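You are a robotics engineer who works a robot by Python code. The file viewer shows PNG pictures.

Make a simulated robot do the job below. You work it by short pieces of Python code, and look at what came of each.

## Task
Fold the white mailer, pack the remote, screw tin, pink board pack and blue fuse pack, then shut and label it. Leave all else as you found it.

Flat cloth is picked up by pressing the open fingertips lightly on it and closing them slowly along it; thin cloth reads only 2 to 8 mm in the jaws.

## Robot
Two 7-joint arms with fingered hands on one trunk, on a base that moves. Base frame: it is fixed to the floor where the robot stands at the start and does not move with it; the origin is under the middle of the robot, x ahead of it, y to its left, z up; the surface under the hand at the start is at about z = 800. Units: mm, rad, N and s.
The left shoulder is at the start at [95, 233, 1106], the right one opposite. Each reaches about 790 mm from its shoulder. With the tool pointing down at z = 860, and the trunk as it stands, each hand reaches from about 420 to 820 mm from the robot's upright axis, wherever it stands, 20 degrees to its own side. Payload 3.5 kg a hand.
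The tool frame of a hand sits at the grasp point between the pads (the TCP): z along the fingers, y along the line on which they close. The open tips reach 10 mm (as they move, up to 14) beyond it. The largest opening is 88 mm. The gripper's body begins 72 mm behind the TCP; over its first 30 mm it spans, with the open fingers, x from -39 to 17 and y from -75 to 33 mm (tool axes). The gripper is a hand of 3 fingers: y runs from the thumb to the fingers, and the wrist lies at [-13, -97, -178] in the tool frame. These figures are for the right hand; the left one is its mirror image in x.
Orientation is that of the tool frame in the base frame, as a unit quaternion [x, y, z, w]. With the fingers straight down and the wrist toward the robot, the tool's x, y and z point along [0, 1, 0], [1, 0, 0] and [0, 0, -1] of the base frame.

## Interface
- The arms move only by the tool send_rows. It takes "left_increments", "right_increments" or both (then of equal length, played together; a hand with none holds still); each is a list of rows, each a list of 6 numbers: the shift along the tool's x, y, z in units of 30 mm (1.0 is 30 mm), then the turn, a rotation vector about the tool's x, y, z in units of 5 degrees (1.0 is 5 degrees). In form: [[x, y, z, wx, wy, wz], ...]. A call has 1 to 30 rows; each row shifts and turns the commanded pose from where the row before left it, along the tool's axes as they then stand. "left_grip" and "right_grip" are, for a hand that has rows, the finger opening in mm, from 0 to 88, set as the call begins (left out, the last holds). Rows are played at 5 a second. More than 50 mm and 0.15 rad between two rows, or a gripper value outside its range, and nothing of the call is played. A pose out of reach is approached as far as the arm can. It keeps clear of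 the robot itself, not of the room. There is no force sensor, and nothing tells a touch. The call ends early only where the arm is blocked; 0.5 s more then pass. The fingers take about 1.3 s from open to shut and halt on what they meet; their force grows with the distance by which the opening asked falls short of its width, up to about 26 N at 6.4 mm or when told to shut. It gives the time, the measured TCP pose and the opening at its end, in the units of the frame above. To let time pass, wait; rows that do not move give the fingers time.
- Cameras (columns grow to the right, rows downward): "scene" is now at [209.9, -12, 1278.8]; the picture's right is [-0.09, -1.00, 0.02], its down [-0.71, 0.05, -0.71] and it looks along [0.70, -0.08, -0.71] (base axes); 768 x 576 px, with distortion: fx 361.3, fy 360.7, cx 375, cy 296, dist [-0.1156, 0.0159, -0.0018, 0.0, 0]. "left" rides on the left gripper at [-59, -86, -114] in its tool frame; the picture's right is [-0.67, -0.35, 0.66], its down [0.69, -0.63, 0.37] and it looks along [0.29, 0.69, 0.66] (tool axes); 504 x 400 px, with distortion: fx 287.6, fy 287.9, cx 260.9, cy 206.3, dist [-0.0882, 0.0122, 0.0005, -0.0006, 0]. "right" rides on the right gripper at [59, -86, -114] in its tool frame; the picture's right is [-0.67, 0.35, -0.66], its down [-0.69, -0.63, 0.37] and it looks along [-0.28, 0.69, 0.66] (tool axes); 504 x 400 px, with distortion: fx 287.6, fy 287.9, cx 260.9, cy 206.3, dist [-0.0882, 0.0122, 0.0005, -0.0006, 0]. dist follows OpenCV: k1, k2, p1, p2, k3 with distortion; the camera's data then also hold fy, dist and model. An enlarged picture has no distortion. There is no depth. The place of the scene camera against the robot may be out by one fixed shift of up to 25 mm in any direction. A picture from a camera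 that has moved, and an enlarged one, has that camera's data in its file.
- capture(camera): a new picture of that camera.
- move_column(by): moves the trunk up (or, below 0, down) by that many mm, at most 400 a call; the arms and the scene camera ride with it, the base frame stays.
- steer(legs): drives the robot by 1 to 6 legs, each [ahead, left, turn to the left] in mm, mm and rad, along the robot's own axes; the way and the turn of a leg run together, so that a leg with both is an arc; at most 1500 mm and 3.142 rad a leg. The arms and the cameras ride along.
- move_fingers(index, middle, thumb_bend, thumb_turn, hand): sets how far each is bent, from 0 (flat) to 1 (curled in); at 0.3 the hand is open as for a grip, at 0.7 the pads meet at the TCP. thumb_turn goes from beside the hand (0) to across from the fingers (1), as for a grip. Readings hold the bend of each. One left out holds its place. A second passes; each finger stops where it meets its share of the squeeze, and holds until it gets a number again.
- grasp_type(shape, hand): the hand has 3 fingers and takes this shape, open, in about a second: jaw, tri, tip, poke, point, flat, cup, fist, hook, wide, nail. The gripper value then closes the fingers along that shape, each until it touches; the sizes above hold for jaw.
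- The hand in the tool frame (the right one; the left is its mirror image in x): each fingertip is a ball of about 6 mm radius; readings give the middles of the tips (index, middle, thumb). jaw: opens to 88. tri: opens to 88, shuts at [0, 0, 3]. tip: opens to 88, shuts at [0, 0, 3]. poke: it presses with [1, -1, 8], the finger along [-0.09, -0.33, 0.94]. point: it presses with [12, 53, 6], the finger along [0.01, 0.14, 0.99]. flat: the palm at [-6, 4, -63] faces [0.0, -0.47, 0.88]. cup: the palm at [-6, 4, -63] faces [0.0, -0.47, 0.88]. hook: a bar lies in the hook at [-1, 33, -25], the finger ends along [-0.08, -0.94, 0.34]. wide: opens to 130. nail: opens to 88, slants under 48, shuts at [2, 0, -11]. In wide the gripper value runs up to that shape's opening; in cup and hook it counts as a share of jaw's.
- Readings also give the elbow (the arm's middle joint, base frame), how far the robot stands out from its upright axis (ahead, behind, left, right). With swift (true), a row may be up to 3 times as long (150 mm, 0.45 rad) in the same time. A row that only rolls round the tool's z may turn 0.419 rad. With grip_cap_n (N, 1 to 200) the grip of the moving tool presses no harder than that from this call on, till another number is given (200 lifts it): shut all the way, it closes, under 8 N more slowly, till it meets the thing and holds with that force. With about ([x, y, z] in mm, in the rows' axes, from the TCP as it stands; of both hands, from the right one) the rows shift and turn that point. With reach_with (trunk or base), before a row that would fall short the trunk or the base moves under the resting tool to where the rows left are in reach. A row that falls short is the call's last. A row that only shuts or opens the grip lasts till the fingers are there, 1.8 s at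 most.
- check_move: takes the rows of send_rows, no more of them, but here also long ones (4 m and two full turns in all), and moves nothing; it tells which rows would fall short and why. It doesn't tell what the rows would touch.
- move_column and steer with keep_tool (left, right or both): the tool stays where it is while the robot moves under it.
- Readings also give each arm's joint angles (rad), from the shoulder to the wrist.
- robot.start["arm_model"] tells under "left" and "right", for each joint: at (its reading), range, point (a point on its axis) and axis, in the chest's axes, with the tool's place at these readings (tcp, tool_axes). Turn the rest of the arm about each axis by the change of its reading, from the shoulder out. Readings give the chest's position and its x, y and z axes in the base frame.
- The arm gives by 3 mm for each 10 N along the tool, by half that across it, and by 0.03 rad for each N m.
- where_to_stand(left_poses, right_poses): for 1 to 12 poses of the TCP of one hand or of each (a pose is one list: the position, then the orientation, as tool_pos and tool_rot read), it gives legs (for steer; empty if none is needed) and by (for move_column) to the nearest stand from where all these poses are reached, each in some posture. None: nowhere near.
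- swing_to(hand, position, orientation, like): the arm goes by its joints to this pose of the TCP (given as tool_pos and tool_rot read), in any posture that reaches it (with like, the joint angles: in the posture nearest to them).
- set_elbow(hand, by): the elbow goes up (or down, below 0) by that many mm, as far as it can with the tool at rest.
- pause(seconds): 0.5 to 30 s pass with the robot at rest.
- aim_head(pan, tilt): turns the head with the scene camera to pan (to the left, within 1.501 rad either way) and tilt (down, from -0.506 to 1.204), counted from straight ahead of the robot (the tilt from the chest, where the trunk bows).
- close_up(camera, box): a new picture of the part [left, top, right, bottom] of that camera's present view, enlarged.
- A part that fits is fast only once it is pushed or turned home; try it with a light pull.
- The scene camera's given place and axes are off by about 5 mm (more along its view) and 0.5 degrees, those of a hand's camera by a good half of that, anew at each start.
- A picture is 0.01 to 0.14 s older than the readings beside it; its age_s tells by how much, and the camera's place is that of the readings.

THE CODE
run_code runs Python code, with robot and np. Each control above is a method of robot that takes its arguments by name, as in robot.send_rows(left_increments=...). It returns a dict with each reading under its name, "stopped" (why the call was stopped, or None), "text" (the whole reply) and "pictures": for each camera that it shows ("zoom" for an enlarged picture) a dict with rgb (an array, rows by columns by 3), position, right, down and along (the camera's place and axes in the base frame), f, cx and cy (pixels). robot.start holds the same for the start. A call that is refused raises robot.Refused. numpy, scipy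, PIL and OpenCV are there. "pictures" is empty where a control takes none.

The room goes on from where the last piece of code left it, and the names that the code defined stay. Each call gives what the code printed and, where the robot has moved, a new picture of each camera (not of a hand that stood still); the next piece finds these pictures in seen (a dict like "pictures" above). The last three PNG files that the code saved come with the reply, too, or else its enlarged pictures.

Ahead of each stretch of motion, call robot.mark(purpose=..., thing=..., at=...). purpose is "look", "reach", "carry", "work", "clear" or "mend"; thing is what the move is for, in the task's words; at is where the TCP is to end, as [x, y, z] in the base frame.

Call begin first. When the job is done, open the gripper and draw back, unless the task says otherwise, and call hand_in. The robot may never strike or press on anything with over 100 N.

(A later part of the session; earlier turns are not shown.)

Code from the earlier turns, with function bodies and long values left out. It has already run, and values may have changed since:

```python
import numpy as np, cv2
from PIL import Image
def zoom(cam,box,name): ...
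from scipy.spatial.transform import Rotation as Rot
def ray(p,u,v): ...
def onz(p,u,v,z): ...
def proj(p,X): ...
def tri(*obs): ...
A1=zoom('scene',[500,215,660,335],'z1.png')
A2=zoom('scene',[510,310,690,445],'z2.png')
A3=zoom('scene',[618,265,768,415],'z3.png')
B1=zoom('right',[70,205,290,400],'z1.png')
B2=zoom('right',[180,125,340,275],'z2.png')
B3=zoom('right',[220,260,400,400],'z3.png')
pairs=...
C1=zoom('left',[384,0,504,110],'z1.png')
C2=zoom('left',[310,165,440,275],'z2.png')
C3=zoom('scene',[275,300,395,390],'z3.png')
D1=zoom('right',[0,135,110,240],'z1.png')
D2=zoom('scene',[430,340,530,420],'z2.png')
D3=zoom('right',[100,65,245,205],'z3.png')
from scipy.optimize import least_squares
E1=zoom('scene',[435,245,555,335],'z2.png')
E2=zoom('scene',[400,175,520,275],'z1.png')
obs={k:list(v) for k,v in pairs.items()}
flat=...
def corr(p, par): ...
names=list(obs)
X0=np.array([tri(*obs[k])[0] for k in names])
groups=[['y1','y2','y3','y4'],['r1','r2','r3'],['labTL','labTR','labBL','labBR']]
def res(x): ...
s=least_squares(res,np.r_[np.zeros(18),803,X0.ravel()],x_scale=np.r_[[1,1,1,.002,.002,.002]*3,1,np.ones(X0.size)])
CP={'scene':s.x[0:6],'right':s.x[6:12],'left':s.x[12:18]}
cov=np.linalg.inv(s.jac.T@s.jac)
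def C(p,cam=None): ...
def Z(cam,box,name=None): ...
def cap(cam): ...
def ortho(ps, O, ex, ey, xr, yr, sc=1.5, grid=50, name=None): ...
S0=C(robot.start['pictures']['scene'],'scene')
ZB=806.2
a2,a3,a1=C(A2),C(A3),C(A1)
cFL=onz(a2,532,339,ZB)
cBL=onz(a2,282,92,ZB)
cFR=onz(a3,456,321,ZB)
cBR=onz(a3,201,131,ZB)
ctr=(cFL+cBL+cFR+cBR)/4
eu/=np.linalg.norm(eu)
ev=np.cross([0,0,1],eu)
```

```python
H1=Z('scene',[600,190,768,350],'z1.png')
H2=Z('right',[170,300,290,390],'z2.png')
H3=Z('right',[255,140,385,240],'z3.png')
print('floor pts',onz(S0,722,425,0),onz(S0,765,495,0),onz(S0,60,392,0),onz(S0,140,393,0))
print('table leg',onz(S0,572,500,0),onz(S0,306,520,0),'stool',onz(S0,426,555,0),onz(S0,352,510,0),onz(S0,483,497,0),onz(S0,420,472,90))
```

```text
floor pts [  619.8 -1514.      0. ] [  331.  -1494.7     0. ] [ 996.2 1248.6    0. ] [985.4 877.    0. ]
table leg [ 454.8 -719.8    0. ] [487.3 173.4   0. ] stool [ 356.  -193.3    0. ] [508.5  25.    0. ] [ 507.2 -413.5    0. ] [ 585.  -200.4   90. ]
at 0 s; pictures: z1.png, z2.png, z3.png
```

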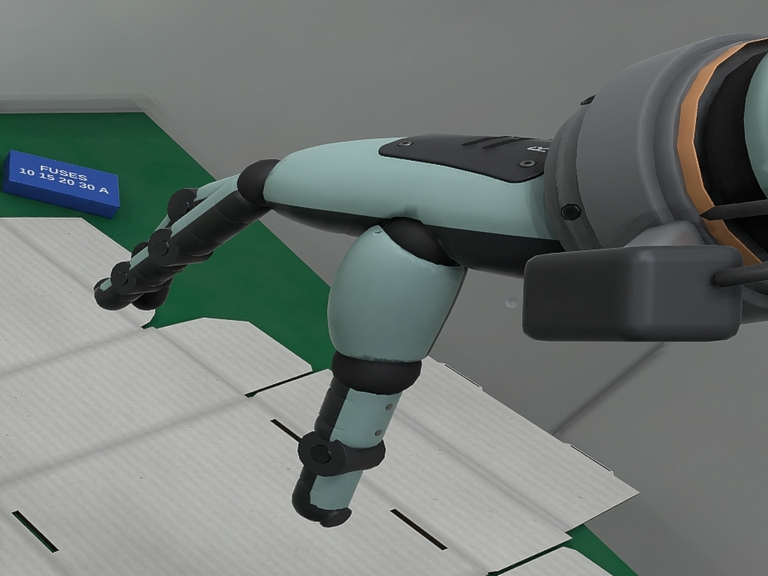

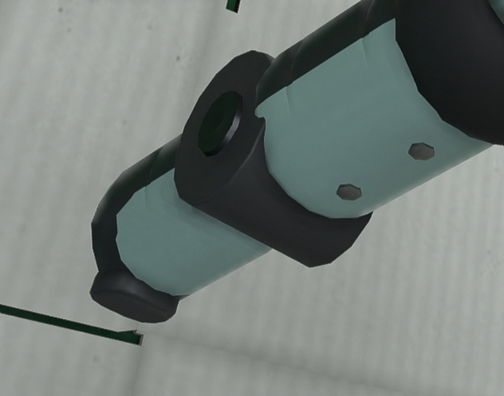

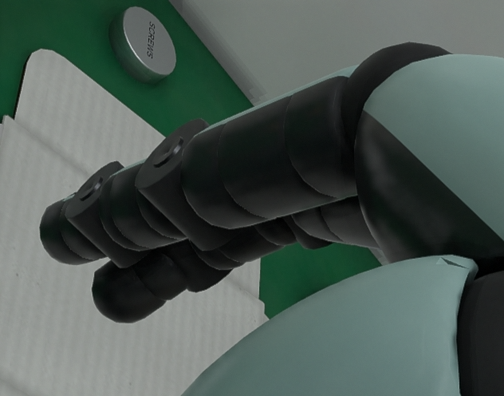

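```python
st=robot.start
def pose(r,h): return np.array(r[h+'_tool_pos'],float),Rot.from_quat(r[h+'_tool_rot']).as_matrix()
pR,RR=pose(st,'right'); pL,RL=pose(st,'left')
R0=C(st['pictures']['right'],'right'); L0=C(st['pictures']['left'],'left')
T=lambda X:(X-pR)@RR
for k,o in {'itip':((H1,108,294),(H3,70,232)),'mtip':((H1,149,295),(H3,124,290)),'DIPax':((H1,122,276),(H3,92,187)),'PIPax':((H1,160,246),(H3,172,153)),'MCP':((H1,259,184),(R0,365,182)),
 'ttip':((H1,316,502),(H2,140,255)),'IPax':((H1,320,455),(H2,220,123)),'tMCP':((H1,377,373),(R0,290,306)),'tCMC':((H1,412,242),(R0,385,245))}.items():
    X,e=tri(*o); print(k,T(X),e)
for h,p,R in (('right',pR,RR),('left',pL,RL)):
    tips=np.array(st[h+'_fingertips'])@R.T+p
    print(h,proj(S0,tips))
print(proj(H1,np.array(st['right_fingertips'])@RR.T+pR), proj(H3,np.array(st['right_fingertips'])@RR.T+pR),proj(H2,np.array(st['right_fingertips'])@RR.T+pR))
def onx(p,u,v,x):
    o,d=ray(p,u,v); o=T(o); d=d@RR; return o+d*(x-o[0])/d[0]
for k,(u,v,x) in {'DIP':(122,276,14),'PIP':(160,246,15),'MCP':(259,184,10),'IP':(320,455,9),'tMCP':(377,373,0),'tCMC':(412,242,0),'nail':(335,524,0),'wristring':(600,170,-13),'backtop':(380,137,-10)}.items(): print(k,onx(H1,u,v,x))
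```

```text
itip [ 2.7 48.3  2.1] [0.9, 0.9]
mtip [-10.2  44.8  -0.2] [0.5, 0.5]
DIPax [ 10.3  41.3 -13.2] [0.7, 0.7]
PIPax [ 10.7  35.5 -32. ] [0.4, 0.4]
MCP [ -7.8  34.3 -58.9] [0.4, 0.4]
ttip [  1.6 -56.5  -3.6] [1.4, 1.4]
IPax [  7.7 -49.5 -19.4] [0.1, 0.1]
tMCP [  2.5 -40.8 -45.9] [0.4, 0.4]
tCMC [ -2.8 -19.5 -76.1] [0.5, 0.5]
right [[618.2 269.9]
 [627.8 269.2]
 [671.1 330.8]]
left [[307.7 270. ]
 [295.3 270.3]
 [297.3 340.6]]
[[100.8 294.8]
 [135.8 292.4]
 [301.8 495.9]] [[  68.1  217.4]
 [ 122.8  272.4]
 [-179.6  789.7]] [[ 430.5 -425.3]
 [ 488.5 -366.9]
 [ 167.7  182. ]]
DIP [ 14.   38.4 -16.7]
PIP [ 15.   31.9 -35.5]
MCP [ 10.   19.9 -69.3]
IP [  9.  -50.2 -20.3]
tMCP [  0.  -39.7 -44.2]
tCMC [  0.  -21.4 -78.2]
nail [  0.  -62.3  -1.4]
wristring [ -13.   -35.7 -111.8]
backtop [-10.   13.4 -89.9]
at 0 s; pictures: none, as the robot has not moved
```

```python
AM=st['arm_model']
def rotm(a,t):
    a=np.asarray(a,float);a=a/np.linalg.norm(a);K=np.array([[0,-a[2],a[1]],[a[2],0,-a[0]],[-a[1],a[0],0]])
    return np.eye(3)+np.sin(t)*K+(1-np.cos(t))*K@K
def fk(h,q,chest):
    m=AM[h];R=chest[1].copy();t=chest[0].copy();pts=[];axs=[]
    for i in range(7):
        p=np.array(m['point'][i]);a=np.array(m['axis'][i])
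        pts.append(R@p+t);axs.append(R@a)
        Ri=rotm(a,q[i]-m['at'][i]); t=t+R@(p-Ri@p); R=R@Ri
    return R@np.array(m['tcp'])+t,R@np.array(m['tool_axes']).T,np.array(pts),np.array(axs)
def chest_of(r): return np.array(r['chest position'],float),np.array(r['chest axes'],float).T
def ik(h,p,R,q0,chest,it=60):
    q=np.array(q0,float);lo,hi=np.array(AM[h]['range']).T;mid=(lo+hi)/2
    for k in range(it):
        pp,Rr,pts,axs=fk(h,q,chest)
        e=np.r_[(p-pp)/300,Rot.from_matrix(R@Rr.T).as_rotvec()]
        J=np.r_[np.cross(axs,pp-pts).T/300,axs.T]
        Ji=J.T@np.linalg.inv(J@J.T+1e-3*np.eye(6))
        g=-((q-mid)/((hi-lo)/2))**5*0.1
        dq=Ji@e+(np.eye(7)-Ji@J)@g*(k<it-8)
        n=np.abs(dq).max()
        if n>0.25: dq*=0.25/n
        q=np.clip(q+dq,lo+0.03,hi-0.03)
    pp,Rr,pts,axs=fk(h,q,chest)
    return q,np.linalg.norm(p-pp),np.linalg.norm(Rot.from_matrix(R@Rr.T).as_rotvec()),pts
ch0=chest_of(st)
for h in('left','right'):
    p,R,pts,axs=fk(h,st[h+'_joint angles'],ch0);print(h,p,st[h+'_tool_pos']);print(pts);print((pts-p)@R); print(np.round(axs@R*100))
RD=np.array([[0,1,0],[1,0,0],[0,0,-1.]]).T
def Rz(d): return rotm([0,0,1],np.radians(d))
def Ry(d): return rotm([0,1,0],np.radians(d))
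def Rx(d): return rotm([1,0,0],np.radians(d))
def ori(yaw=0,pitch=0,roll=0,hd=0):
    # yaw: heading of hand (left +), pitch: + = steeper (fingers swing toward the wrist side), roll about heading axis
    return Rz(hd+yaw)@Ry(pitch)@Rx(roll)@RD
np.set_printoptions(precision=2)
for dz in (0,100):
  for D in (480,540):
    ch=(ch0[0]+[0,0,dz],ch0[1]); print('dz',dz,'D',D)
    for nm,R,tip,tp in [('backwall0',ori(100,-13),[D+120,-90,812],[0,89,-18]),('backwall1',ori(105,-5),[D+45,-90,850],[0,89,-18]),('wing0',ori(90,-5),[D,-240,795],[0,89,-18]),('pinch',ori(90,0),[D,-104,830],[0,0,0]),('hold',ori(45,0),[D,-20,810],[0,0,0]),('hold0',ori(0,0),[D,-20,810],[0,0,0])]:
        p=np.array(tip)-R@np.array(tp)
        q,e,er,pts=ik('right',p,R,st['right_joint angles'],ch); print('  ',nm,q,round(e,1),round(er,3),pts[3].round())
np.set_printoptions(precision=1)
```

```text
left [ 459.9   48.6 1031.5] [463.2, 46.9, 1028.7]
[[  71.4  173.4 1087.9]
 [  95.2  233.7 1106.6]
 [ 174.4  274.5 1120.7]
 [ 371.3  344.4 1161.5]
 [ 387.4  252.2 1182.1]
 [ 362.8   61.2 1209.2]
 [ 395.9   61.2 1165.3]]
[[ 124.8 -388.4  -56.9]
 [ 185.1 -364.5  -75.6]
 [ 225.9 -285.3  -89.6]
 [ 295.8  -88.4 -130. ]
 [ 203.6  -72.3 -150.6]
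 [  12.7  -96.9 -177.9]
 [  12.6  -63.8 -133.9]]
[[-96.  -6.  29.]
 [-29.  -2. -96.]
 [-45. -88.  16.]
 [-17.  26.  95.]
 [ 98.  13.  14.]
 [ 62. -79.  -3.]
 [ -0. -60. -80.]]
right [ 447.6 -333.5 1023.3] [450.5, -334.5, 1020.0]
[[  71.4 -172.6 1087.9]
 [  94.1 -234.8 1100.1]
 [  93.6 -320.7 1128.2]
 [ 120.5 -519.1 1200.2]
 [ 206.3 -477.  1207.8]
 [ 350.  -346.2 1200.7]
 [ 383.3 -346.3 1156.9]]
[[ 160.2 -376.3  -65.7]
 [  98.1 -353.4  -77.9]
 [  12.2 -353.6 -106.2]
 [-186.  -326.  -178.4]
 [-143.8 -240.3 -185.6]
 [ -12.7  -96.9 -177.8]
 [ -12.7  -63.8 -133.9]]
[[-95.   6. -29.]
 [-30. -32.  90.]
 [-95.  -0. -31.]
 [ 30. -23. -92.]
 [ 67.  74.   4.]
 [-29.  95.  -9.]
 [  0.  60.  80.]]
dz 0 D 480
   backwall0 [ 1.27  0.44 -0.32  0.4   2.15 -1.96 -1.14] 0.0 0.0 [ 370. -287.  987.]
   backwall1 [ 1.11  0.82 -0.73  1.25  2.4  -1.75 -0.81] 0.0 0.0 [ 326. -395.  987.]
   wing0 [ 0.73  1.22 -0.69  1.44  2.48 -1.44 -1.07] 0.0 0.0 [ 219. -496. 1003.]
   pinch [ 1.2   1.01 -1.06  1.79  2.05 -1.16 -0.37] 0.0 0.0 [ 317. -427. 1029.]
   hold [ 1.28  0.81 -1.23  1.97  1.15 -1.19  1.09] 0.0 0.0 [ 348. -374. 1012.]
   hold0 [ 1.34  0.62 -1.3   1.98  1.21 -1.92  2.24] 0.0 0.0 [ 369. -319. 1004.]
dz 0 D 540
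   backwall0 [ 1.37  0.5  -0.9   0.33  2.63 -1.83 -1.24] 56.6 0.011 [ 378. -283. 1008.]
   backwall1 [ 1.26  0.58 -0.55  0.75  2.3  -2.   -0.9 ] 0.0 0.0 [ 365. -321.  996.]
   wing0 [ 0.87  0.99 -0.57  1.11  2.4  -1.71 -1.01] 0.0 0.0 [ 268. -450.  973.]
   pinch [ 1.21  0.85 -0.94  1.49  2.12 -1.35 -0.47] 0.0 0.0 [ 337. -391. 1008.]
   hold [ 1.31  0.75 -1.2   1.73  1.26 -1.09  0.85] 0.0 0.0 [ 358. -356. 1015.]
   hold0 [ 1.36  0.6  -1.25  1.76  1.15 -1.74  2.01] 0.0 0.0 [ 372. -310. 1008.]
dz 100 D 480
   backwall0 [ 1.26  0.36 -0.83  0.11  2.54 -1.75 -1.51] 35.5 0.006 [ 365. -254. 1067.]
   backwall1 [ 1.01  0.67 -0.71  1.03  2.24 -1.68 -1.04] 0.0 0.0 [ 319. -364. 1041.]
   wing0 [ 0.65  0.97 -0.62  1.18  2.31 -1.46 -1.23] 0.0 0.0 [ 223. -459. 1035.]
   pinch [ 1.08  0.89 -1.15  1.63  1.93 -1.   -0.57] 0.0 0.0 [ 311. -411. 1081.]
   hold [ 1.12  0.71 -1.31  1.79  0.89 -1.    1.01] 0.0 0.0 [ 330. -361. 1056.]
   hold0 [ 1.02  0.5  -1.22  1.79  0.82 -1.77  2.01] 0.0 0.0 [ 319. -312. 1011.]
dz 100 D 540
   backwall0 [ 1.22  0.49 -1.03  0.42  2.62 -1.55 -1.44] 80.4 0.062 [ 358. -295. 1064.]
   backwall1 [ 1.36  0.35 -0.44  0.12  2.03 -1.85 -1.41] 3.6 0.004 [ 380. -250. 1102.]
   wing0 [ 0.85  0.75 -0.48  0.76  2.22 -1.7  -1.27] 0.0 0.0 [ 282. -401. 1027.]
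   pinch [ 1.08  0.73 -0.99  1.32  2.01 -1.21 -0.69] 0.0 0.0 [ 327. -370. 1060.]
   hold [ 1.19  0.64 -1.29  1.54  1.05 -0.87  0.77] 0.0 0.0 [ 345. -339. 1066.]
   hold0 [ 1.13  0.48 -1.23  1.57  0.84 -1.56  1.87] 0.0 0.0 [ 340. -297. 1034.]
at 0 s; pictures: none, as the robot has not moved
```

```python
robot.mark(purpose='look',thing='floor and table edge before driving to the white mailer',at=st['right_tool_pos'])
r=robot.aim_head(pan=0.0,tilt=0.95)
print(r['text'])
```

```text
time: 1.2
left_tool_pos: [463.5, 46.9, 1028.3]
left_tool_rot: [0.707, 0.707, 0.0, -0.001]
left_opening: 87.7
left_shape: jaw
left_bend: [0.3, 0.3, 0.3, 0.97]
left_fingertips: [[-5.3, 48.8, 2.0], [8.6, 50.6, 3.1], [-0.3, -49.1, 0.9]]
left_joint angles: [1.791, 0.857, -1.052, 2.131, 1.967, -2.194, 2.36]
left_elbow: [369.6, 346.4, 1159.4]
right_tool_pos: [450.7, -334.3, 1020.2]
right_tool_rot: [0.708, 0.707, 0.0, -0.002]
right_opening: 87.4
right_shape: jaw
right_bend: [0.3, 0.3, 0.3, 0.97]
right_fingertips: [[4.6, 49.5, 2.3], [-9.7, 49.9, 2.2], [-0.7, -49.4, 1.0]]
right_joint angles: [1.442, 1.939, -1.012, 2.283, 1.834, -1.267, 1.223]
right_elbow: [120.9, -520.9, 1202.2]
trunk travel left (down, up): [-175.0, 280.0]
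robot x, y, heading: [1.3, 2.6, 0.002]
stands out: [527.0, 230.0, 404.0, 596.0]
chest position: [35.8, -0.7, 1094.8]
chest axes: [[0.9781, 0.0002, -0.2081], [0.0, 1.0, 0.001], [0.2081, -0.001, 0.9781]]
head pan, tilt: [0.002, 0.951]
at 1 s; pictures: scene
```

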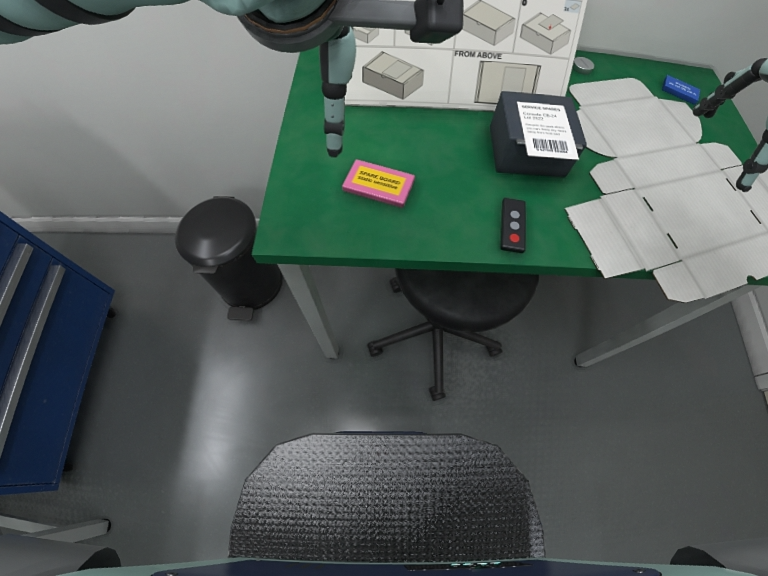

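```python
S1=C(seen['scene'],'scene'); print(S1['position'],S1['along']*100)
for z in (0,150,250,300): print(z,[onz(S1,u,v,z).round() for u,v in ((385,432),(310,434),(465,434),(245,480),(527,480),(230,555),(545,555))])
print('leg',onz(S1,580,365,0),'stool',onz(S1,437,398,0),onz(S1,496,353,0))
print('chest edge',[onz(S1,385,560,z).round() for z in (800,1000,1100,1150)])
print('remote',onz(S1,513.5,238.5,816))
P1=Z('scene',[465,45,560,115],'z1.png'); P2=Z('scene',[345,40,440,110],'z2.png'); P3=Z('scene',[560,45,720,125],'z3.png')
```

```text
[ 181.6    9.  1254.1] [ 39.8   0.7 -91.7]
0 [array([235., -18.,   0.]), array([226., 230.,   0.]), array([ 228., -283.,    0.]), array([ 74., 434.,   0.]), array([  77., -478.,    0.]), array([-152.,  461.,    0.]), array([-150., -514.,    0.])]
150 [array([229., -14., 150.]), array([220., 204., 150.]), array([ 222., -248.,  150.]), array([ 87., 383., 150.]), array([  90., -419.,  150.]), array([-112.,  407.,  150.]), array([-110., -452.,  150.])]
250 [array([225., -12., 250.]), array([217., 186., 250.]), array([ 218., -225.,  250.]), array([ 95., 349., 250.]), array([  98., -381.,  250.]), array([-86., 371., 250.]), array([ -84., -410.,  250.])]
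300 [array([223., -11., 300.]), array([215., 178., 300.]), array([ 217., -213.,  300.]), array([100., 333., 300.]), array([ 102., -361.,  300.]), array([-72., 353., 300.]), array([ -71., -389.,  300.])]
leg [ 455.4 -727.1    0. ] stool [ 347.2 -195.2    0. ] [ 504.4 -417.2    0. ]
chest edge [array([ 62.,  -1., 800.]), array([ 115.,    4., 1000.]), array([ 141.,    6., 1100.]), array([ 154.,    7., 1150.])]
remote [ 463.5 -187.4  816. ]
at 1 s; pictures: z1.png, z2.png, z3.png
```

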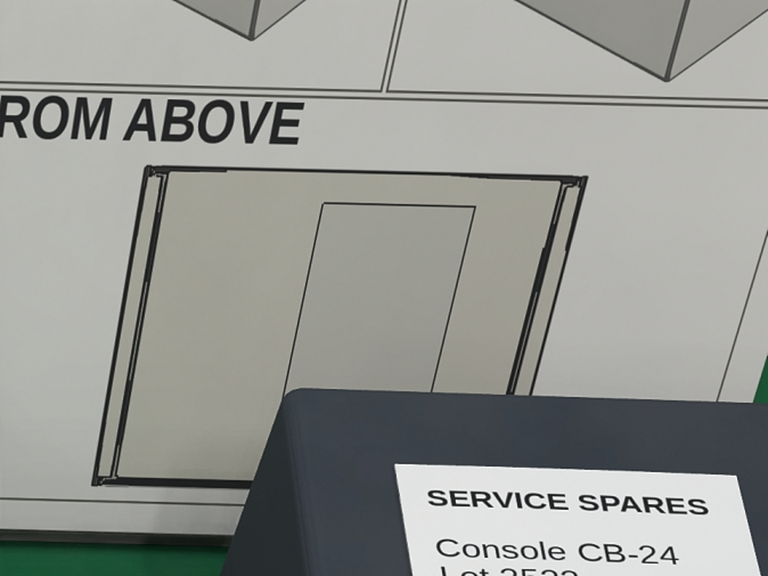

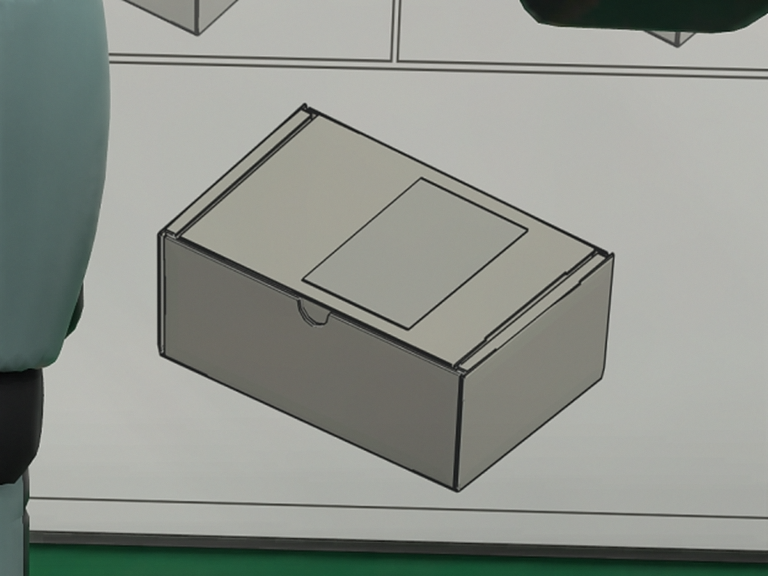

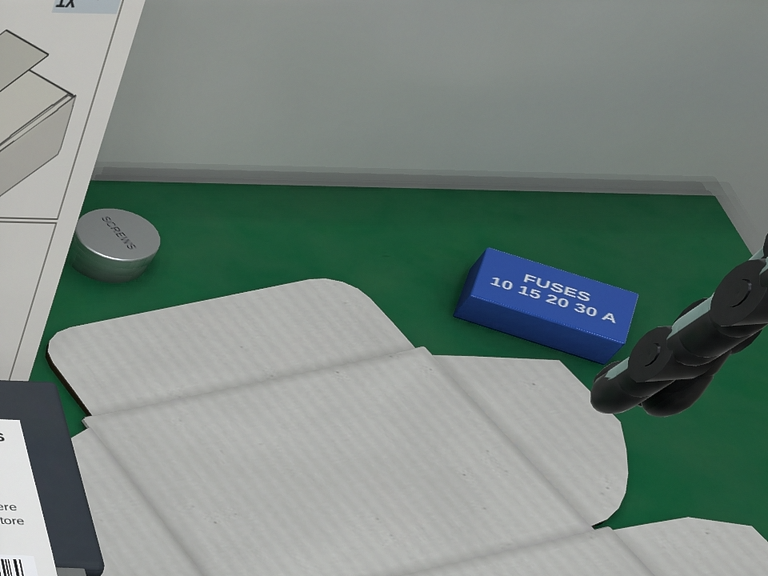

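```python
# ---------- hand model (tool frame, right hand; left mirrored) ----------
def hand_caps(h,tips=None,opening=88):
    if tips is None:
        a=opening/2+6; zz=3 if opening<=88 else 3-(opening-88)/42*14
        if opening<88: zz=3+3.0*(1-((opening-44)/44)**2)
        tips=np.array([[5,a,zz],[-9,a,zz],[0,-a,zz-1]],float)
    else:
        tips=np.array(tips,float).copy()
        if h=='left': tips[:,0]*=-1
    c=[]
    for nm,m,t in (('idx',np.array([6,23,-64.]),tips[0]),('mid',np.array([-14,23,-66.]),tips[1])):
        c+=[(nm,m,(m+t)/2,8.5),(nm,(m+t)/2,t+(m-t)*0.12,7.3),(nm+'tip',t,t,6.5)]
    cm=np.array([0,-20,-77.]);t=tips[2];d=t-cm;L=np.linalg.norm(d);n=np.array([0,-d[2],d[1]])/L
    b=np.sqrt(max(86**2-L**2,0))/2*0.45
    m=cm+d*0.43+n*b*0.9; ip=cm+d*0.75+n*b*0.8
    c+=[('thenar',cm,cm+(m-cm)*0.55,16),('thumb',m,ip,9),('thumb',ip,t+(ip-t)*0.2,7.5),('thumbtip',t,t,6.5)]
    for x in (6,-13): c.append(('palm',np.array([x,12,-73.]),np.array([x-3,-35,-103.]),13))
    c+=[('wrist',np.array([-13,-62,-131.]),np.array([-13,-97,-178.]),40),('cam',np.array([52,-88,-132.]),np.array([72,-98,-116.]),20),('cam',np.array([10,-75,-150.]),np.array([55,-92,-128.]),10)]
    if h=='left': c=[(n,a*[-1,1,1],b*[-1,1,1],r) for n,a,b,r in c]
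    return c
def caps_w(h,p,R,**k): return [(n,R@a+p,R@b+p,r) for n,a,b,r in hand_caps(h,**k)]
def draw_caps(im,cam,caps,col=(255,60,60)):
    for n,a,b,r in caps:
        for s in np.linspace(0,1,4 if np.linalg.norm(a-b)>1 else 1):
            X=a+(b-a)*s; d=(X-cam['position'])@cam['along']
            if d<20: continue
            u,v=proj(cam,X)[0]
            if abs(u)<4000 and abs(v)<4000: cv2.circle(im,(int(u),int(v)),int(r*cam['f']/d),col,1,cv2.LINE_AA)
# ---------- blank model: flat (u,v) outlines, hinge tree ----------
TH=3.0
def mir(pl): return [(-u,v) for u,v in pl]
PAN={'base':(None,None,None,[(-108,-70),(108,-70),(108,70),(-108,70)]),
'F':('base',(0,-70),(-1,0),[(-105,-70),(-105,-138),(105,-138),(105,-70)]),
'B':('base',(0,70),(1,0),[(-105,70),(105,70),(105,138),(-105,138)]),
'lid':('B',(0,138),(1,0),[(-98,138),(98,138),(98,272),(-98,272)]),
'tuck':('lid',(0,272),(1,0),[(-92,272),(92,272),(92,320),(86,331),(74,336),(-74,336),(-86,331),(-92,320)])}
for sname,sg in (('R',1),('L',-1)):
    f=(lambda pl:pl) if sg>0 else mir
    PAN['eF'+sname]=('F',(105*sg,0),(0,-sg),f([(105,-73),(105,-136),(145,-133.5),(170,-120),(170,-77),(166,-73)]))
    PAN['eB'+sname]=('B',(105*sg,0),(0,-sg),f([(105,73),(166,73),(170,77),(170,120),(145,133.5),(105,136)]))
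    PAN['d'+sname]=('lid',(98*sg,0),(0,-sg),f([(98,140),(112,143),(128,154),(145,175),(158,200),(158,245),(98,266)]))
    PAN['o'+sname]=('base',(108*sg,0),(0,-sg),f([(108,-70.5),(177,-70.5),(177,70.5),(108,70.5)]))
    PAN['t'+sname]=('o'+sname,(177*sg,0),(0,-sg),f([(177,-67),(184,-67),(184,67),(177,67)]))
    PAN['i'+sname]=('t'+sname,(184*sg,0),(0,-sg),f([(184,-66.5),(250.5,-63.5),(250.5,-50),(254,-48),(254,-25),(250.5,-23),(250.5,23),(254,25),(254,48),(250.5,50),(250.5,63.5),(184,66.5)]))
def panel_T(ang):
    Ts={'base':(np.eye(3),np.zeros(3))}
    def get(k):
        if k in Ts: return Ts[k]
        par,pt,ax,_=PAN[k]; Rp,tp=get(par); pt=np.array([*pt,TH/2]); Rk=rotm([*ax,0],np.radians(ang.get(k,0)))
        Ts[k]=(Rp@Rk,tp+Rp@(pt-Rk@pt)); return Ts[k]
    for k in PAN: get(k)
    return Ts
class Box:
    def __init__(s,o,hd): s.o=np.array(o,float); s.hd=hd; s.ang={}; s.tilt=np.eye(3)
    @property
    def R(s): return Rz(s.hd-90)@s.tilt      # columns u,v,w
    def w(s,*x): return s.o+np.array(x if len(x)==3 else x[0],float)@s.R.T
    def b(s,X): return (np.array(X,float)-s.o)@s.R
    def pt(s,k,u,v,t=TH/2,ang=None):
        R,tt=panel_T(ang or s.ang)[k]; return s.w(R@[u,v,t]+tt)
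    def polys(s,ang=None,t=TH):
        Ts=panel_T(s.ang if ang is None else ang)
        return {k:s.w(np.array([[u,v,t] for u,v in PAN[k][3]])@Ts[k][0].T+Ts[k][1]) for k in PAN}
def draw_box(im,cam,bx,ang=None,col=(255,0,255),only=None,t=TH):
    for k,P in bx.polys(ang,t).items():
        if only and k not in only: continue
        Q=np.concatenate([np.linspace(P[i],P[(i+1)%len(P)],6) for i in range(len(P))])
        dep=(Q-cam['position'])@cam['along']; rad=np.linalg.norm(Q-cam['position'],axis=1)
        ok=dep>0.5*rad; uv=proj(cam,Q)
        for i in range(len(Q)-1):
            if ok[i] and ok[i+1]: cv2.line(im,tuple((uv[i]*8).astype(int)),tuple((uv[i+1]*8).astype(int)),col,1,cv2.LINE_AA,3)
def poly_dist(P2,poly):
    poly=np.array(poly,float);d=np.full(len(P2),1e9);ins=np.zeros(len(P2),bool)
    for i in range(len(poly)):
        a=poly[i];b=poly[(i+1)%len(poly)];e=b-a
        t=np.clip((P2-a)@e/(e@e),0,1);d=np.minimum(d,np.linalg.norm(P2-a-t[:,None]*e,axis=1))
        if e[1]!=0: ins^=((a[1]>P2[:,1])!=(b[1]>P2[:,1]))&(P2[:,0]<a[0]+(P2[:,1]-a[1])*e[0]/e[1])
    return np.where(ins,0,d)
def spheres(caps):
    P=[];r=[];n=[]
    for nm,a,b,rr in caps:
        for s_ in np.linspace(0,1,max(1,int(np.linalg.norm(a-b)/3)+1)): P.append(a+(b-a)*s_);r.append(rr);n.append(nm)
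    return np.array(P),np.array(r),n
def clear(bx,caps,ang=None,only=None):
    P,r,n=spheres(caps);Pb=bx.b(P);Ts=panel_T(bx.ang if ang is None else ang);out={}
    for k in (only or PAN):
        Q=(Pb-Ts[k][1])@Ts[k][0]; d=np.hypot(poly_dist(Q[:,:2],PAN[k][3]),np.maximum(np.abs(Q[:,2]-TH/2)-TH/2,0))-r
        i=d.argmin(); out[k]=(round(float(d[i]),1),n[i])
    return out
BX=Box([ctr[0],ctr[1],803.2],16.1)
im=H1['rgb'].copy(); draw_caps(im,H1,caps_w('right',pR,RR,tips=st['right_fingertips'])); draw_box(im,H1,BX); Image.fromarray(im).save('z1.png')
im=cv2.resize(S0['rgb'],None,fx=1,fy=1); draw_caps(im,S0,caps_w('left',pL,RL,tips=st['left_fingertips'])); draw_box(im,S0,BX); Image.fromarray(im).save('z2.png')
im=R0['rgb'].copy(); draw_caps(im,R0,caps_w('right',pR,RR,tips=st['right_fingertips'])[:10]); draw_box(im,R0,BX); Image.fromarray(im).save('z3.png')
```

```text
at 1 s; pictures: z1.png, z2.png, z3.png
```

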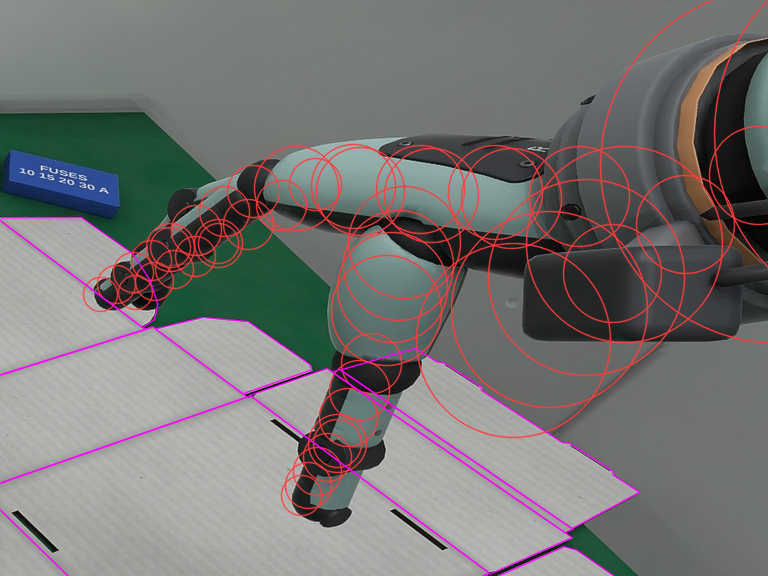

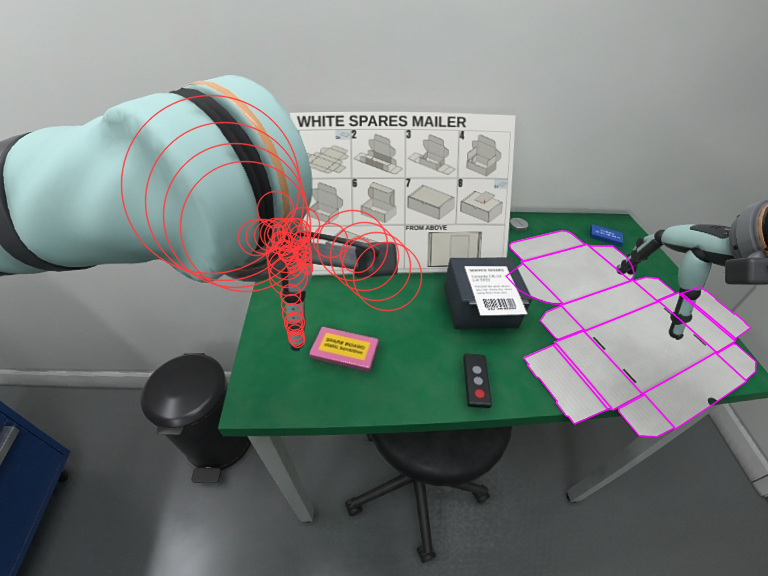

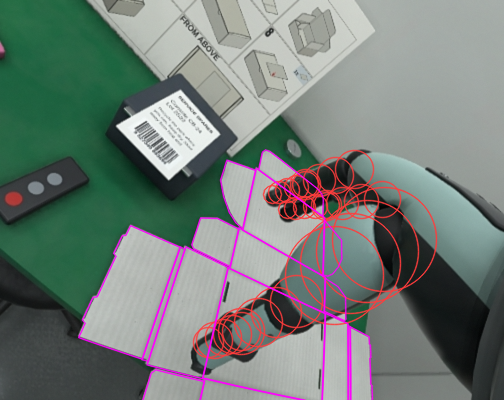

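```python
from scipy.spatial.transform import Slerp
import inspect
_src=hand_caps
def hand_caps(h,tips=None,opening=88):
    if tips is None:
        a=opening/2+6; zz=3 if opening<=88 else 3-(opening-88)/42*14
        if opening<88: zz=3+3.0*(1-((opening-44)/44)**2)
        tips=np.array([[5,a,zz],[-9,a,zz],[0,-a,zz-1]],float)
    else:
        tips=np.array(tips,float).copy()
        if h=='left': tips[:,0]*=-1
    c=[]
    for nm,m,t in (('idx',np.array([1,29,-61.]),tips[0]),('mid',np.array([-15,29,-61.]),tips[1])):
        d=t-m;L=np.linalg.norm(d);n=np.array([0,d[2],-d[1]])/L;b=np.sqrt(max(68**2-L**2,0))/2*0.8
        k=m+d*0.5+n*b
        c+=[(nm,m,k,8.5),(nm,k,t+(k-t)*0.25,7.3),(nm+'tip',t,t,6.5)]
    cm=np.array([0,-20,-77.]);t=tips[2];d=t-cm;L=np.linalg.norm(d);n=np.array([0,-d[2],d[1]])/L
    b=max(np.sqrt(max(88**2-L**2,0))/2*0.6,6)
    m=cm+d*0.43+n*b; ip=cm+d*0.75+n*b
    c+=[('thenar',cm,cm+(m-cm)*0.55,16),('thumb',m,ip,9),('thumb',ip,t+(ip-t)*0.2,7.5),('thumbtip',t,t,6.5)]
    for x in (3,-13): c.append(('palm',np.array([x,18,-70.]),np.array([x-3,-35,-103.]),13))
    c+=[('wrist',np.array([-13,-72,-145.]),np.array([-13,-97,-178.]),42),('wrist',np.array([-13,-52,-118.]),np.array([-13,-60,-129.]),30),('cam',np.array([50,-84,-128.]),np.array([70,-94,-112.]),18),('cam',np.array([10,-75,-150.]),np.array([55,-92,-128.]),10)]
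    if h=='left': c=[(n,a*[-1,1,1],b*[-1,1,1],r) for n,a,b,r in c]
    return c
def inc(p0,R0,p1,R1): return list(R0.T@(p1-p0)/30)+list(Rot.from_matrix(R0.T@R1).as_rotvec()/np.radians(5))
def rows_of(start,poses):
    rows=[];p,R=start
    for p1,R1 in poses: rows.append([float(x) for x in inc(p,R,p1,R1)]);p,R=p1,R1
    return rows
def at(bx,uvw,tool_pt=(0,0,0),yaw=0,pitch=0,roll=0):
    R=ori(yaw,pitch,roll,bx.hd); return (bx.w(*uvw)-R@np.array(tool_pt,float),R)
CMD={h:pose(r,h) for h in('left','right')}
def chk(h,poses,show=True):
    try: t=robot.check_move(**{h+'_increments':rows_of(CMD[h],poses)})
    except robot.Refused as e: print('refused',e); return None
    if show: print(t['text'])
    return t
for D in (490,530):
    V=Box([D,0,803],0); print('=== D',D)
    t=chk('left',[at(V,(-60,-150,60),(0,-50,1),-45,-35),at(V,(-60,-128,-15),(0,-50,1),-45,-35),at(V,(-50,-115,35),(0,-50,1),-30,-20),at(V,(-45,-77,50),(0,-50,1),-15,0),at(V,(-45,-70,50),(0,0,0),0,0)])
    t=chk('right',[at(V,(10,5,60),(0,0,3),70),at(V,(10,5,9),(0,0,3),70),at(V,(180,100,60),(0,89,-31),80,18),at(V,(95,140,10),(0,89,-31),90,18),at(V,(90,40,45),(0,89,-31),100,10)])
print(t.keys())
```

```text
=== D 490
left hand would fall short: row 1, 2, 3 (row 1: joint 4 at its end (1 is at the shoulder); short by 86.0 mm and 0.506 rad; another posture of the arm reaches the last pose; with reach_with the robot looks for a place from which the rows are in reach)
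left fingertips at the last pose, as now bent (base frame): [[468.0, 41.0, 853.0], [469.0, 55.0, 852.0], [369.0, 46.0, 854.0]]
every row is in reach
right fingertips at the last pose, as now bent (base frame): [[532.0, -135.0, 824.0], [546.0, -132.0, 822.0], [554.0, -230.0, 842.0]]
=== D 530
every row is in reach
left fingertips at the last pose, as now bent (base frame): [[508.0, 41.0, 853.0], [509.0, 55.0, 852.0], [409.0, 46.0, 854.0]]
right hand would fall short: row 4 (row 4: the arm is stretched; short by 5.0 mm and 0.0 rad; another posture of the arm reaches the last pose; with reach_with the robot looks for a place from which the rows are in reach)
right fingertips at the last pose, as now bent (base frame): [[572.0, -135.0, 824.0], [586.0, -132.0, 823.0], [594.0, -230.0, 842.0]]
dict_keys(['stopped', 'text', 'right hand would fall short', 'right fingertips at the last pose, as now bent (base frame)', 'pictures'])
at 1 s; pictures: scene
```

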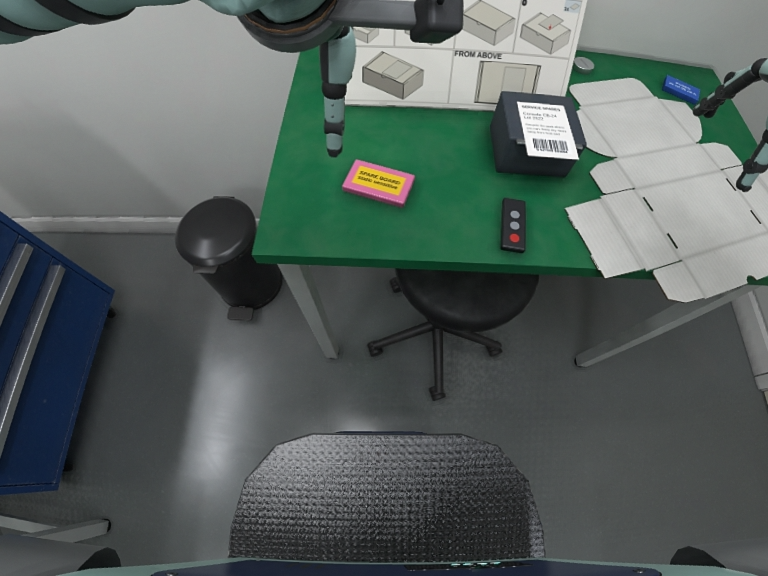

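```python
def ck(h,poses):
    t=robot.check_move(**{h+'_increments':rows_of(CMD[h],poses)}); s_=t['text'].split('\n')[0]; return s_[:230]
for D in (505,520):
    V=Box([D,0,803],0); print('=== D',D)
    print(ck('left',[at(V,(-60,-160,40),(0,-50,1),-45,-30),at(V,(-60,-128,-15),(0,-50,1),-45,-35),at(V,(-50,-115,35),(0,-50,1),-30,-20),at(V,(-45,-77,50),(0,-50,1),-15,0),at(V,(-45,-70,50),(0,0,0),0,0),at(V,(-30,-80,110),(0,0,0),0,0,-8),at(V,(-30,-90,5),(0,0,0),0,0)]))
    print(ck('right',[at(V,(10,5,60),(0,0,3),70),at(V,(10,5,9),(0,0,3),70),at(V,(180,100,60),(0,89,-31),80,18),at(V,(95,140,10),(0,89,-31),90,18),at(V,(90,40,45),(0,89,-31),100,10),at(V,(160,90,40),(0,89,-31),100,10),at(V,(110,-110,40),(0,89,-31),80,18),at(V,(260,0,-20),(0,89,-31),90,10),at(V,(110,0,130),(0,89,-31),90,10),at(V,(104,0,30),(0,0,0),90,0)]))
    print(ck('left',[at(V,(-160,90,40),(0,89,-31),-100,10),at(V,(-110,-110,40),(0,89,-31),-80,18),at(V,(-245,-70,-20),(0,89,-31),-70,10),at(V,(-110,0,130),(0,89,-31),-90,10),at(V,(-104,0,30),(0,0,0),-90,0)]))
```

```text
=== D 505
left hand would fall short: row 1, 2, 6 (row 1: joint 4 at its end (1 is at the shoulder); short by 77.0 mm and 0.384 rad; another posture of the arm reaches the last pose; with reach_with the robot looks for a place from which th
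every row is in reach
every row is in reach
=== D 520
left hand would fall short: row 1, 6 (row 1: the arm would meet the robot's body; short by 54.0 mm and 0.279 rad; another posture of the arm reaches the last pose; with reach_with the robot looks for a place from which the rows ar
every row is in reach
every row is in reach
at 1 s; pictures: scene
```

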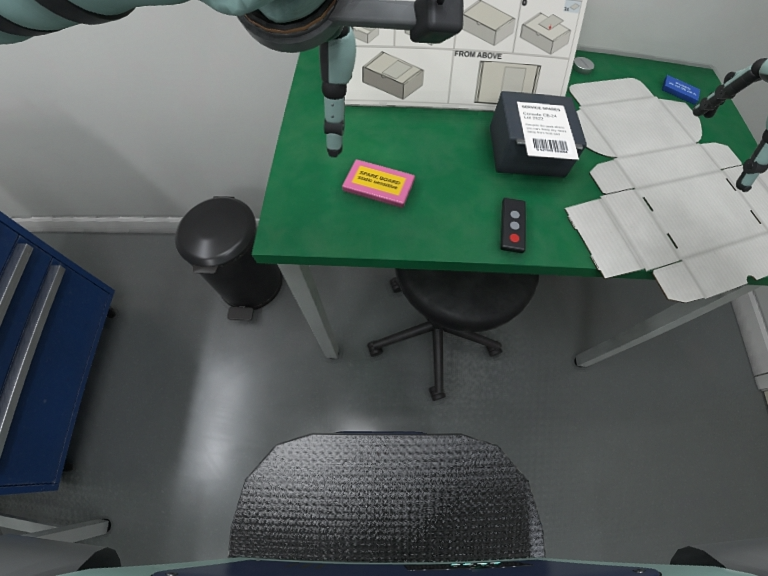

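```python
def leg_to(r,x,y,hd):
    x0,y0,h0=r['robot x, y, heading']; th=hd-h0
    d=rotm([0,0,1],-(h0+th/2))@np.array([x-x0,y-y0,0]); k=1 if abs(th)<1e-6 else (th/2)/np.sin(th/2)
    return [float(d[0]*k),float(d[1]*k),float(th)]
tgt=BX.w(0,-525,0); lg=leg_to(r,tgt[0],tgt[1],np.radians(BX.hd)); print(lg)
x0,y0,h0=r['robot x, y, heading']
endR=tgt*[1,1,0]+Rz(BX.hd)@(np.array(r['right_tool_pos'])-[x0,y0,0])
robot.mark(purpose='reach',thing='white mailer',at=[float(x) for x in endR])
r=robot.steer(legs=[lg]); print(r['text'])
```

```text
[-70.19021333216828, -688.60314868547, 0.27899800957108706]
time: 5.2
left_tool_pos: [458.8, -511.6, 1029.6]
left_tool_rot: [0.597, 0.802, -0.001, -0.001]
left_opening: 87.7
left_shape: jaw
left_bend: [0.3, 0.3, 0.3, 0.97]
left_fingertips: [[-5.3, 48.8, 2.0], [8.6, 50.6, 3.1], [-0.3, -49.1, 0.9]]
left_joint angles: [1.791, 0.86, -1.051, 2.131, 1.969, -2.194, 2.36]
left_elbow: [288.0, -254.7, 1160.1]
right_tool_pos: [556.2, -881.3, 1021.6]
right_tool_rot: [0.598, 0.801, 0.0, -0.002]
right_opening: 87.5
right_shape: jaw
right_bend: [0.3, 0.3, 0.3, 0.97]
right_fingertips: [[4.6, 49.5, 2.3], [-9.7, 49.9, 2.2], [-0.7, -49.4, 1.0]]
right_joint angles: [1.442, 1.937, -1.011, 2.285, 1.833, -1.269, 1.227]
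right_elbow: [295.3, -1156.4, 1200.7]
trunk travel left (down, up): [-175.0, 280.0]
robot x, y, heading: [27.8, -694.1, 0.288]
stands out: [528.0, 230.0, 407.0, 594.0]
chest position: [63.8, -680.8, 1094.2]
chest axes: [[0.9374, 0.279, -0.2084], [-0.2854, 0.9584, -0.0007], [0.1995, 0.0601, 0.978]]
head pan, tilt: [0.002, 0.951]
at 5 s; pictures: scene, right, left
```

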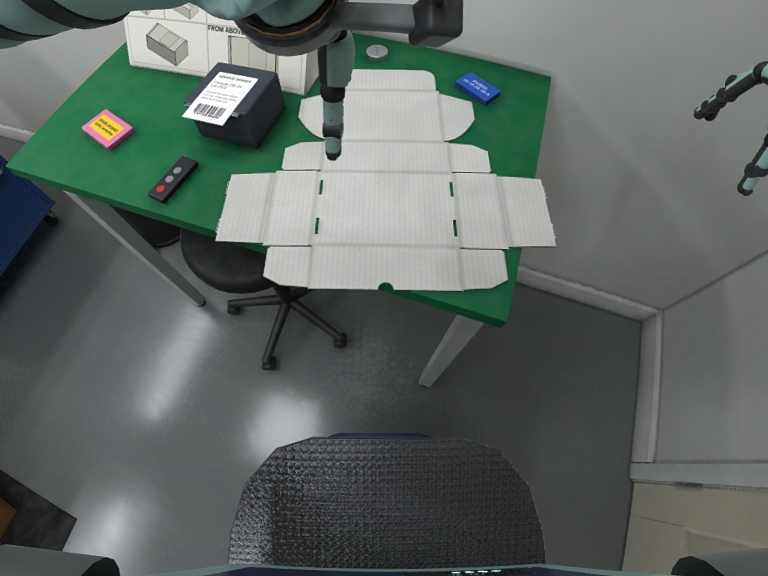

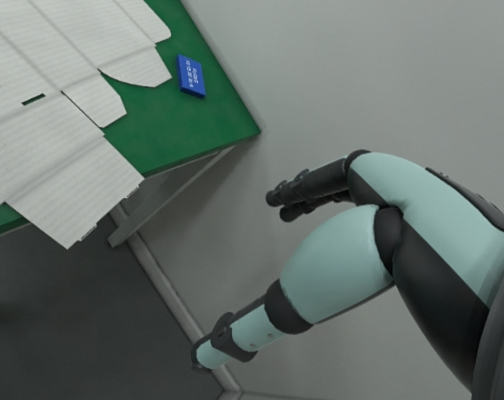

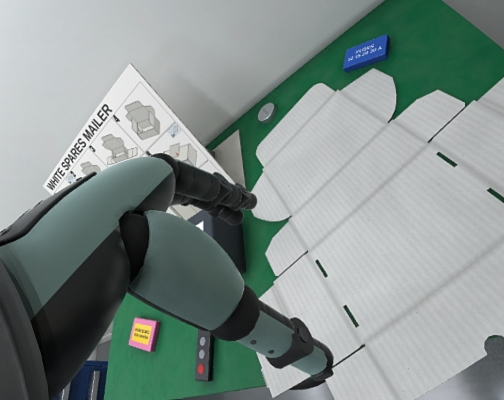

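```python
F1=Z('scene',[205,135,395,295],None);F2=Z('scene',[375,135,565,295],None)
G1=Z('left',[250,220,450,400],None);G2=Z('left',[340,60,504,220],None);G3=Z('right',[0,50,200,255],None)
for i,p in enumerate((F1,F2)):
    im=p['rgb'].copy(); Image.fromarray(im).save(f'z{i+1}.png')
im=np.concatenate([G1['rgb'],G2['rgb'],G3['rgb']],1); print(G1['rgb'].shape); Image.fromarray(im).save('z3.png')
```

```text
(396, 504, 3)
at 5 s; pictures: z1.png, z2.png, z3.png
```

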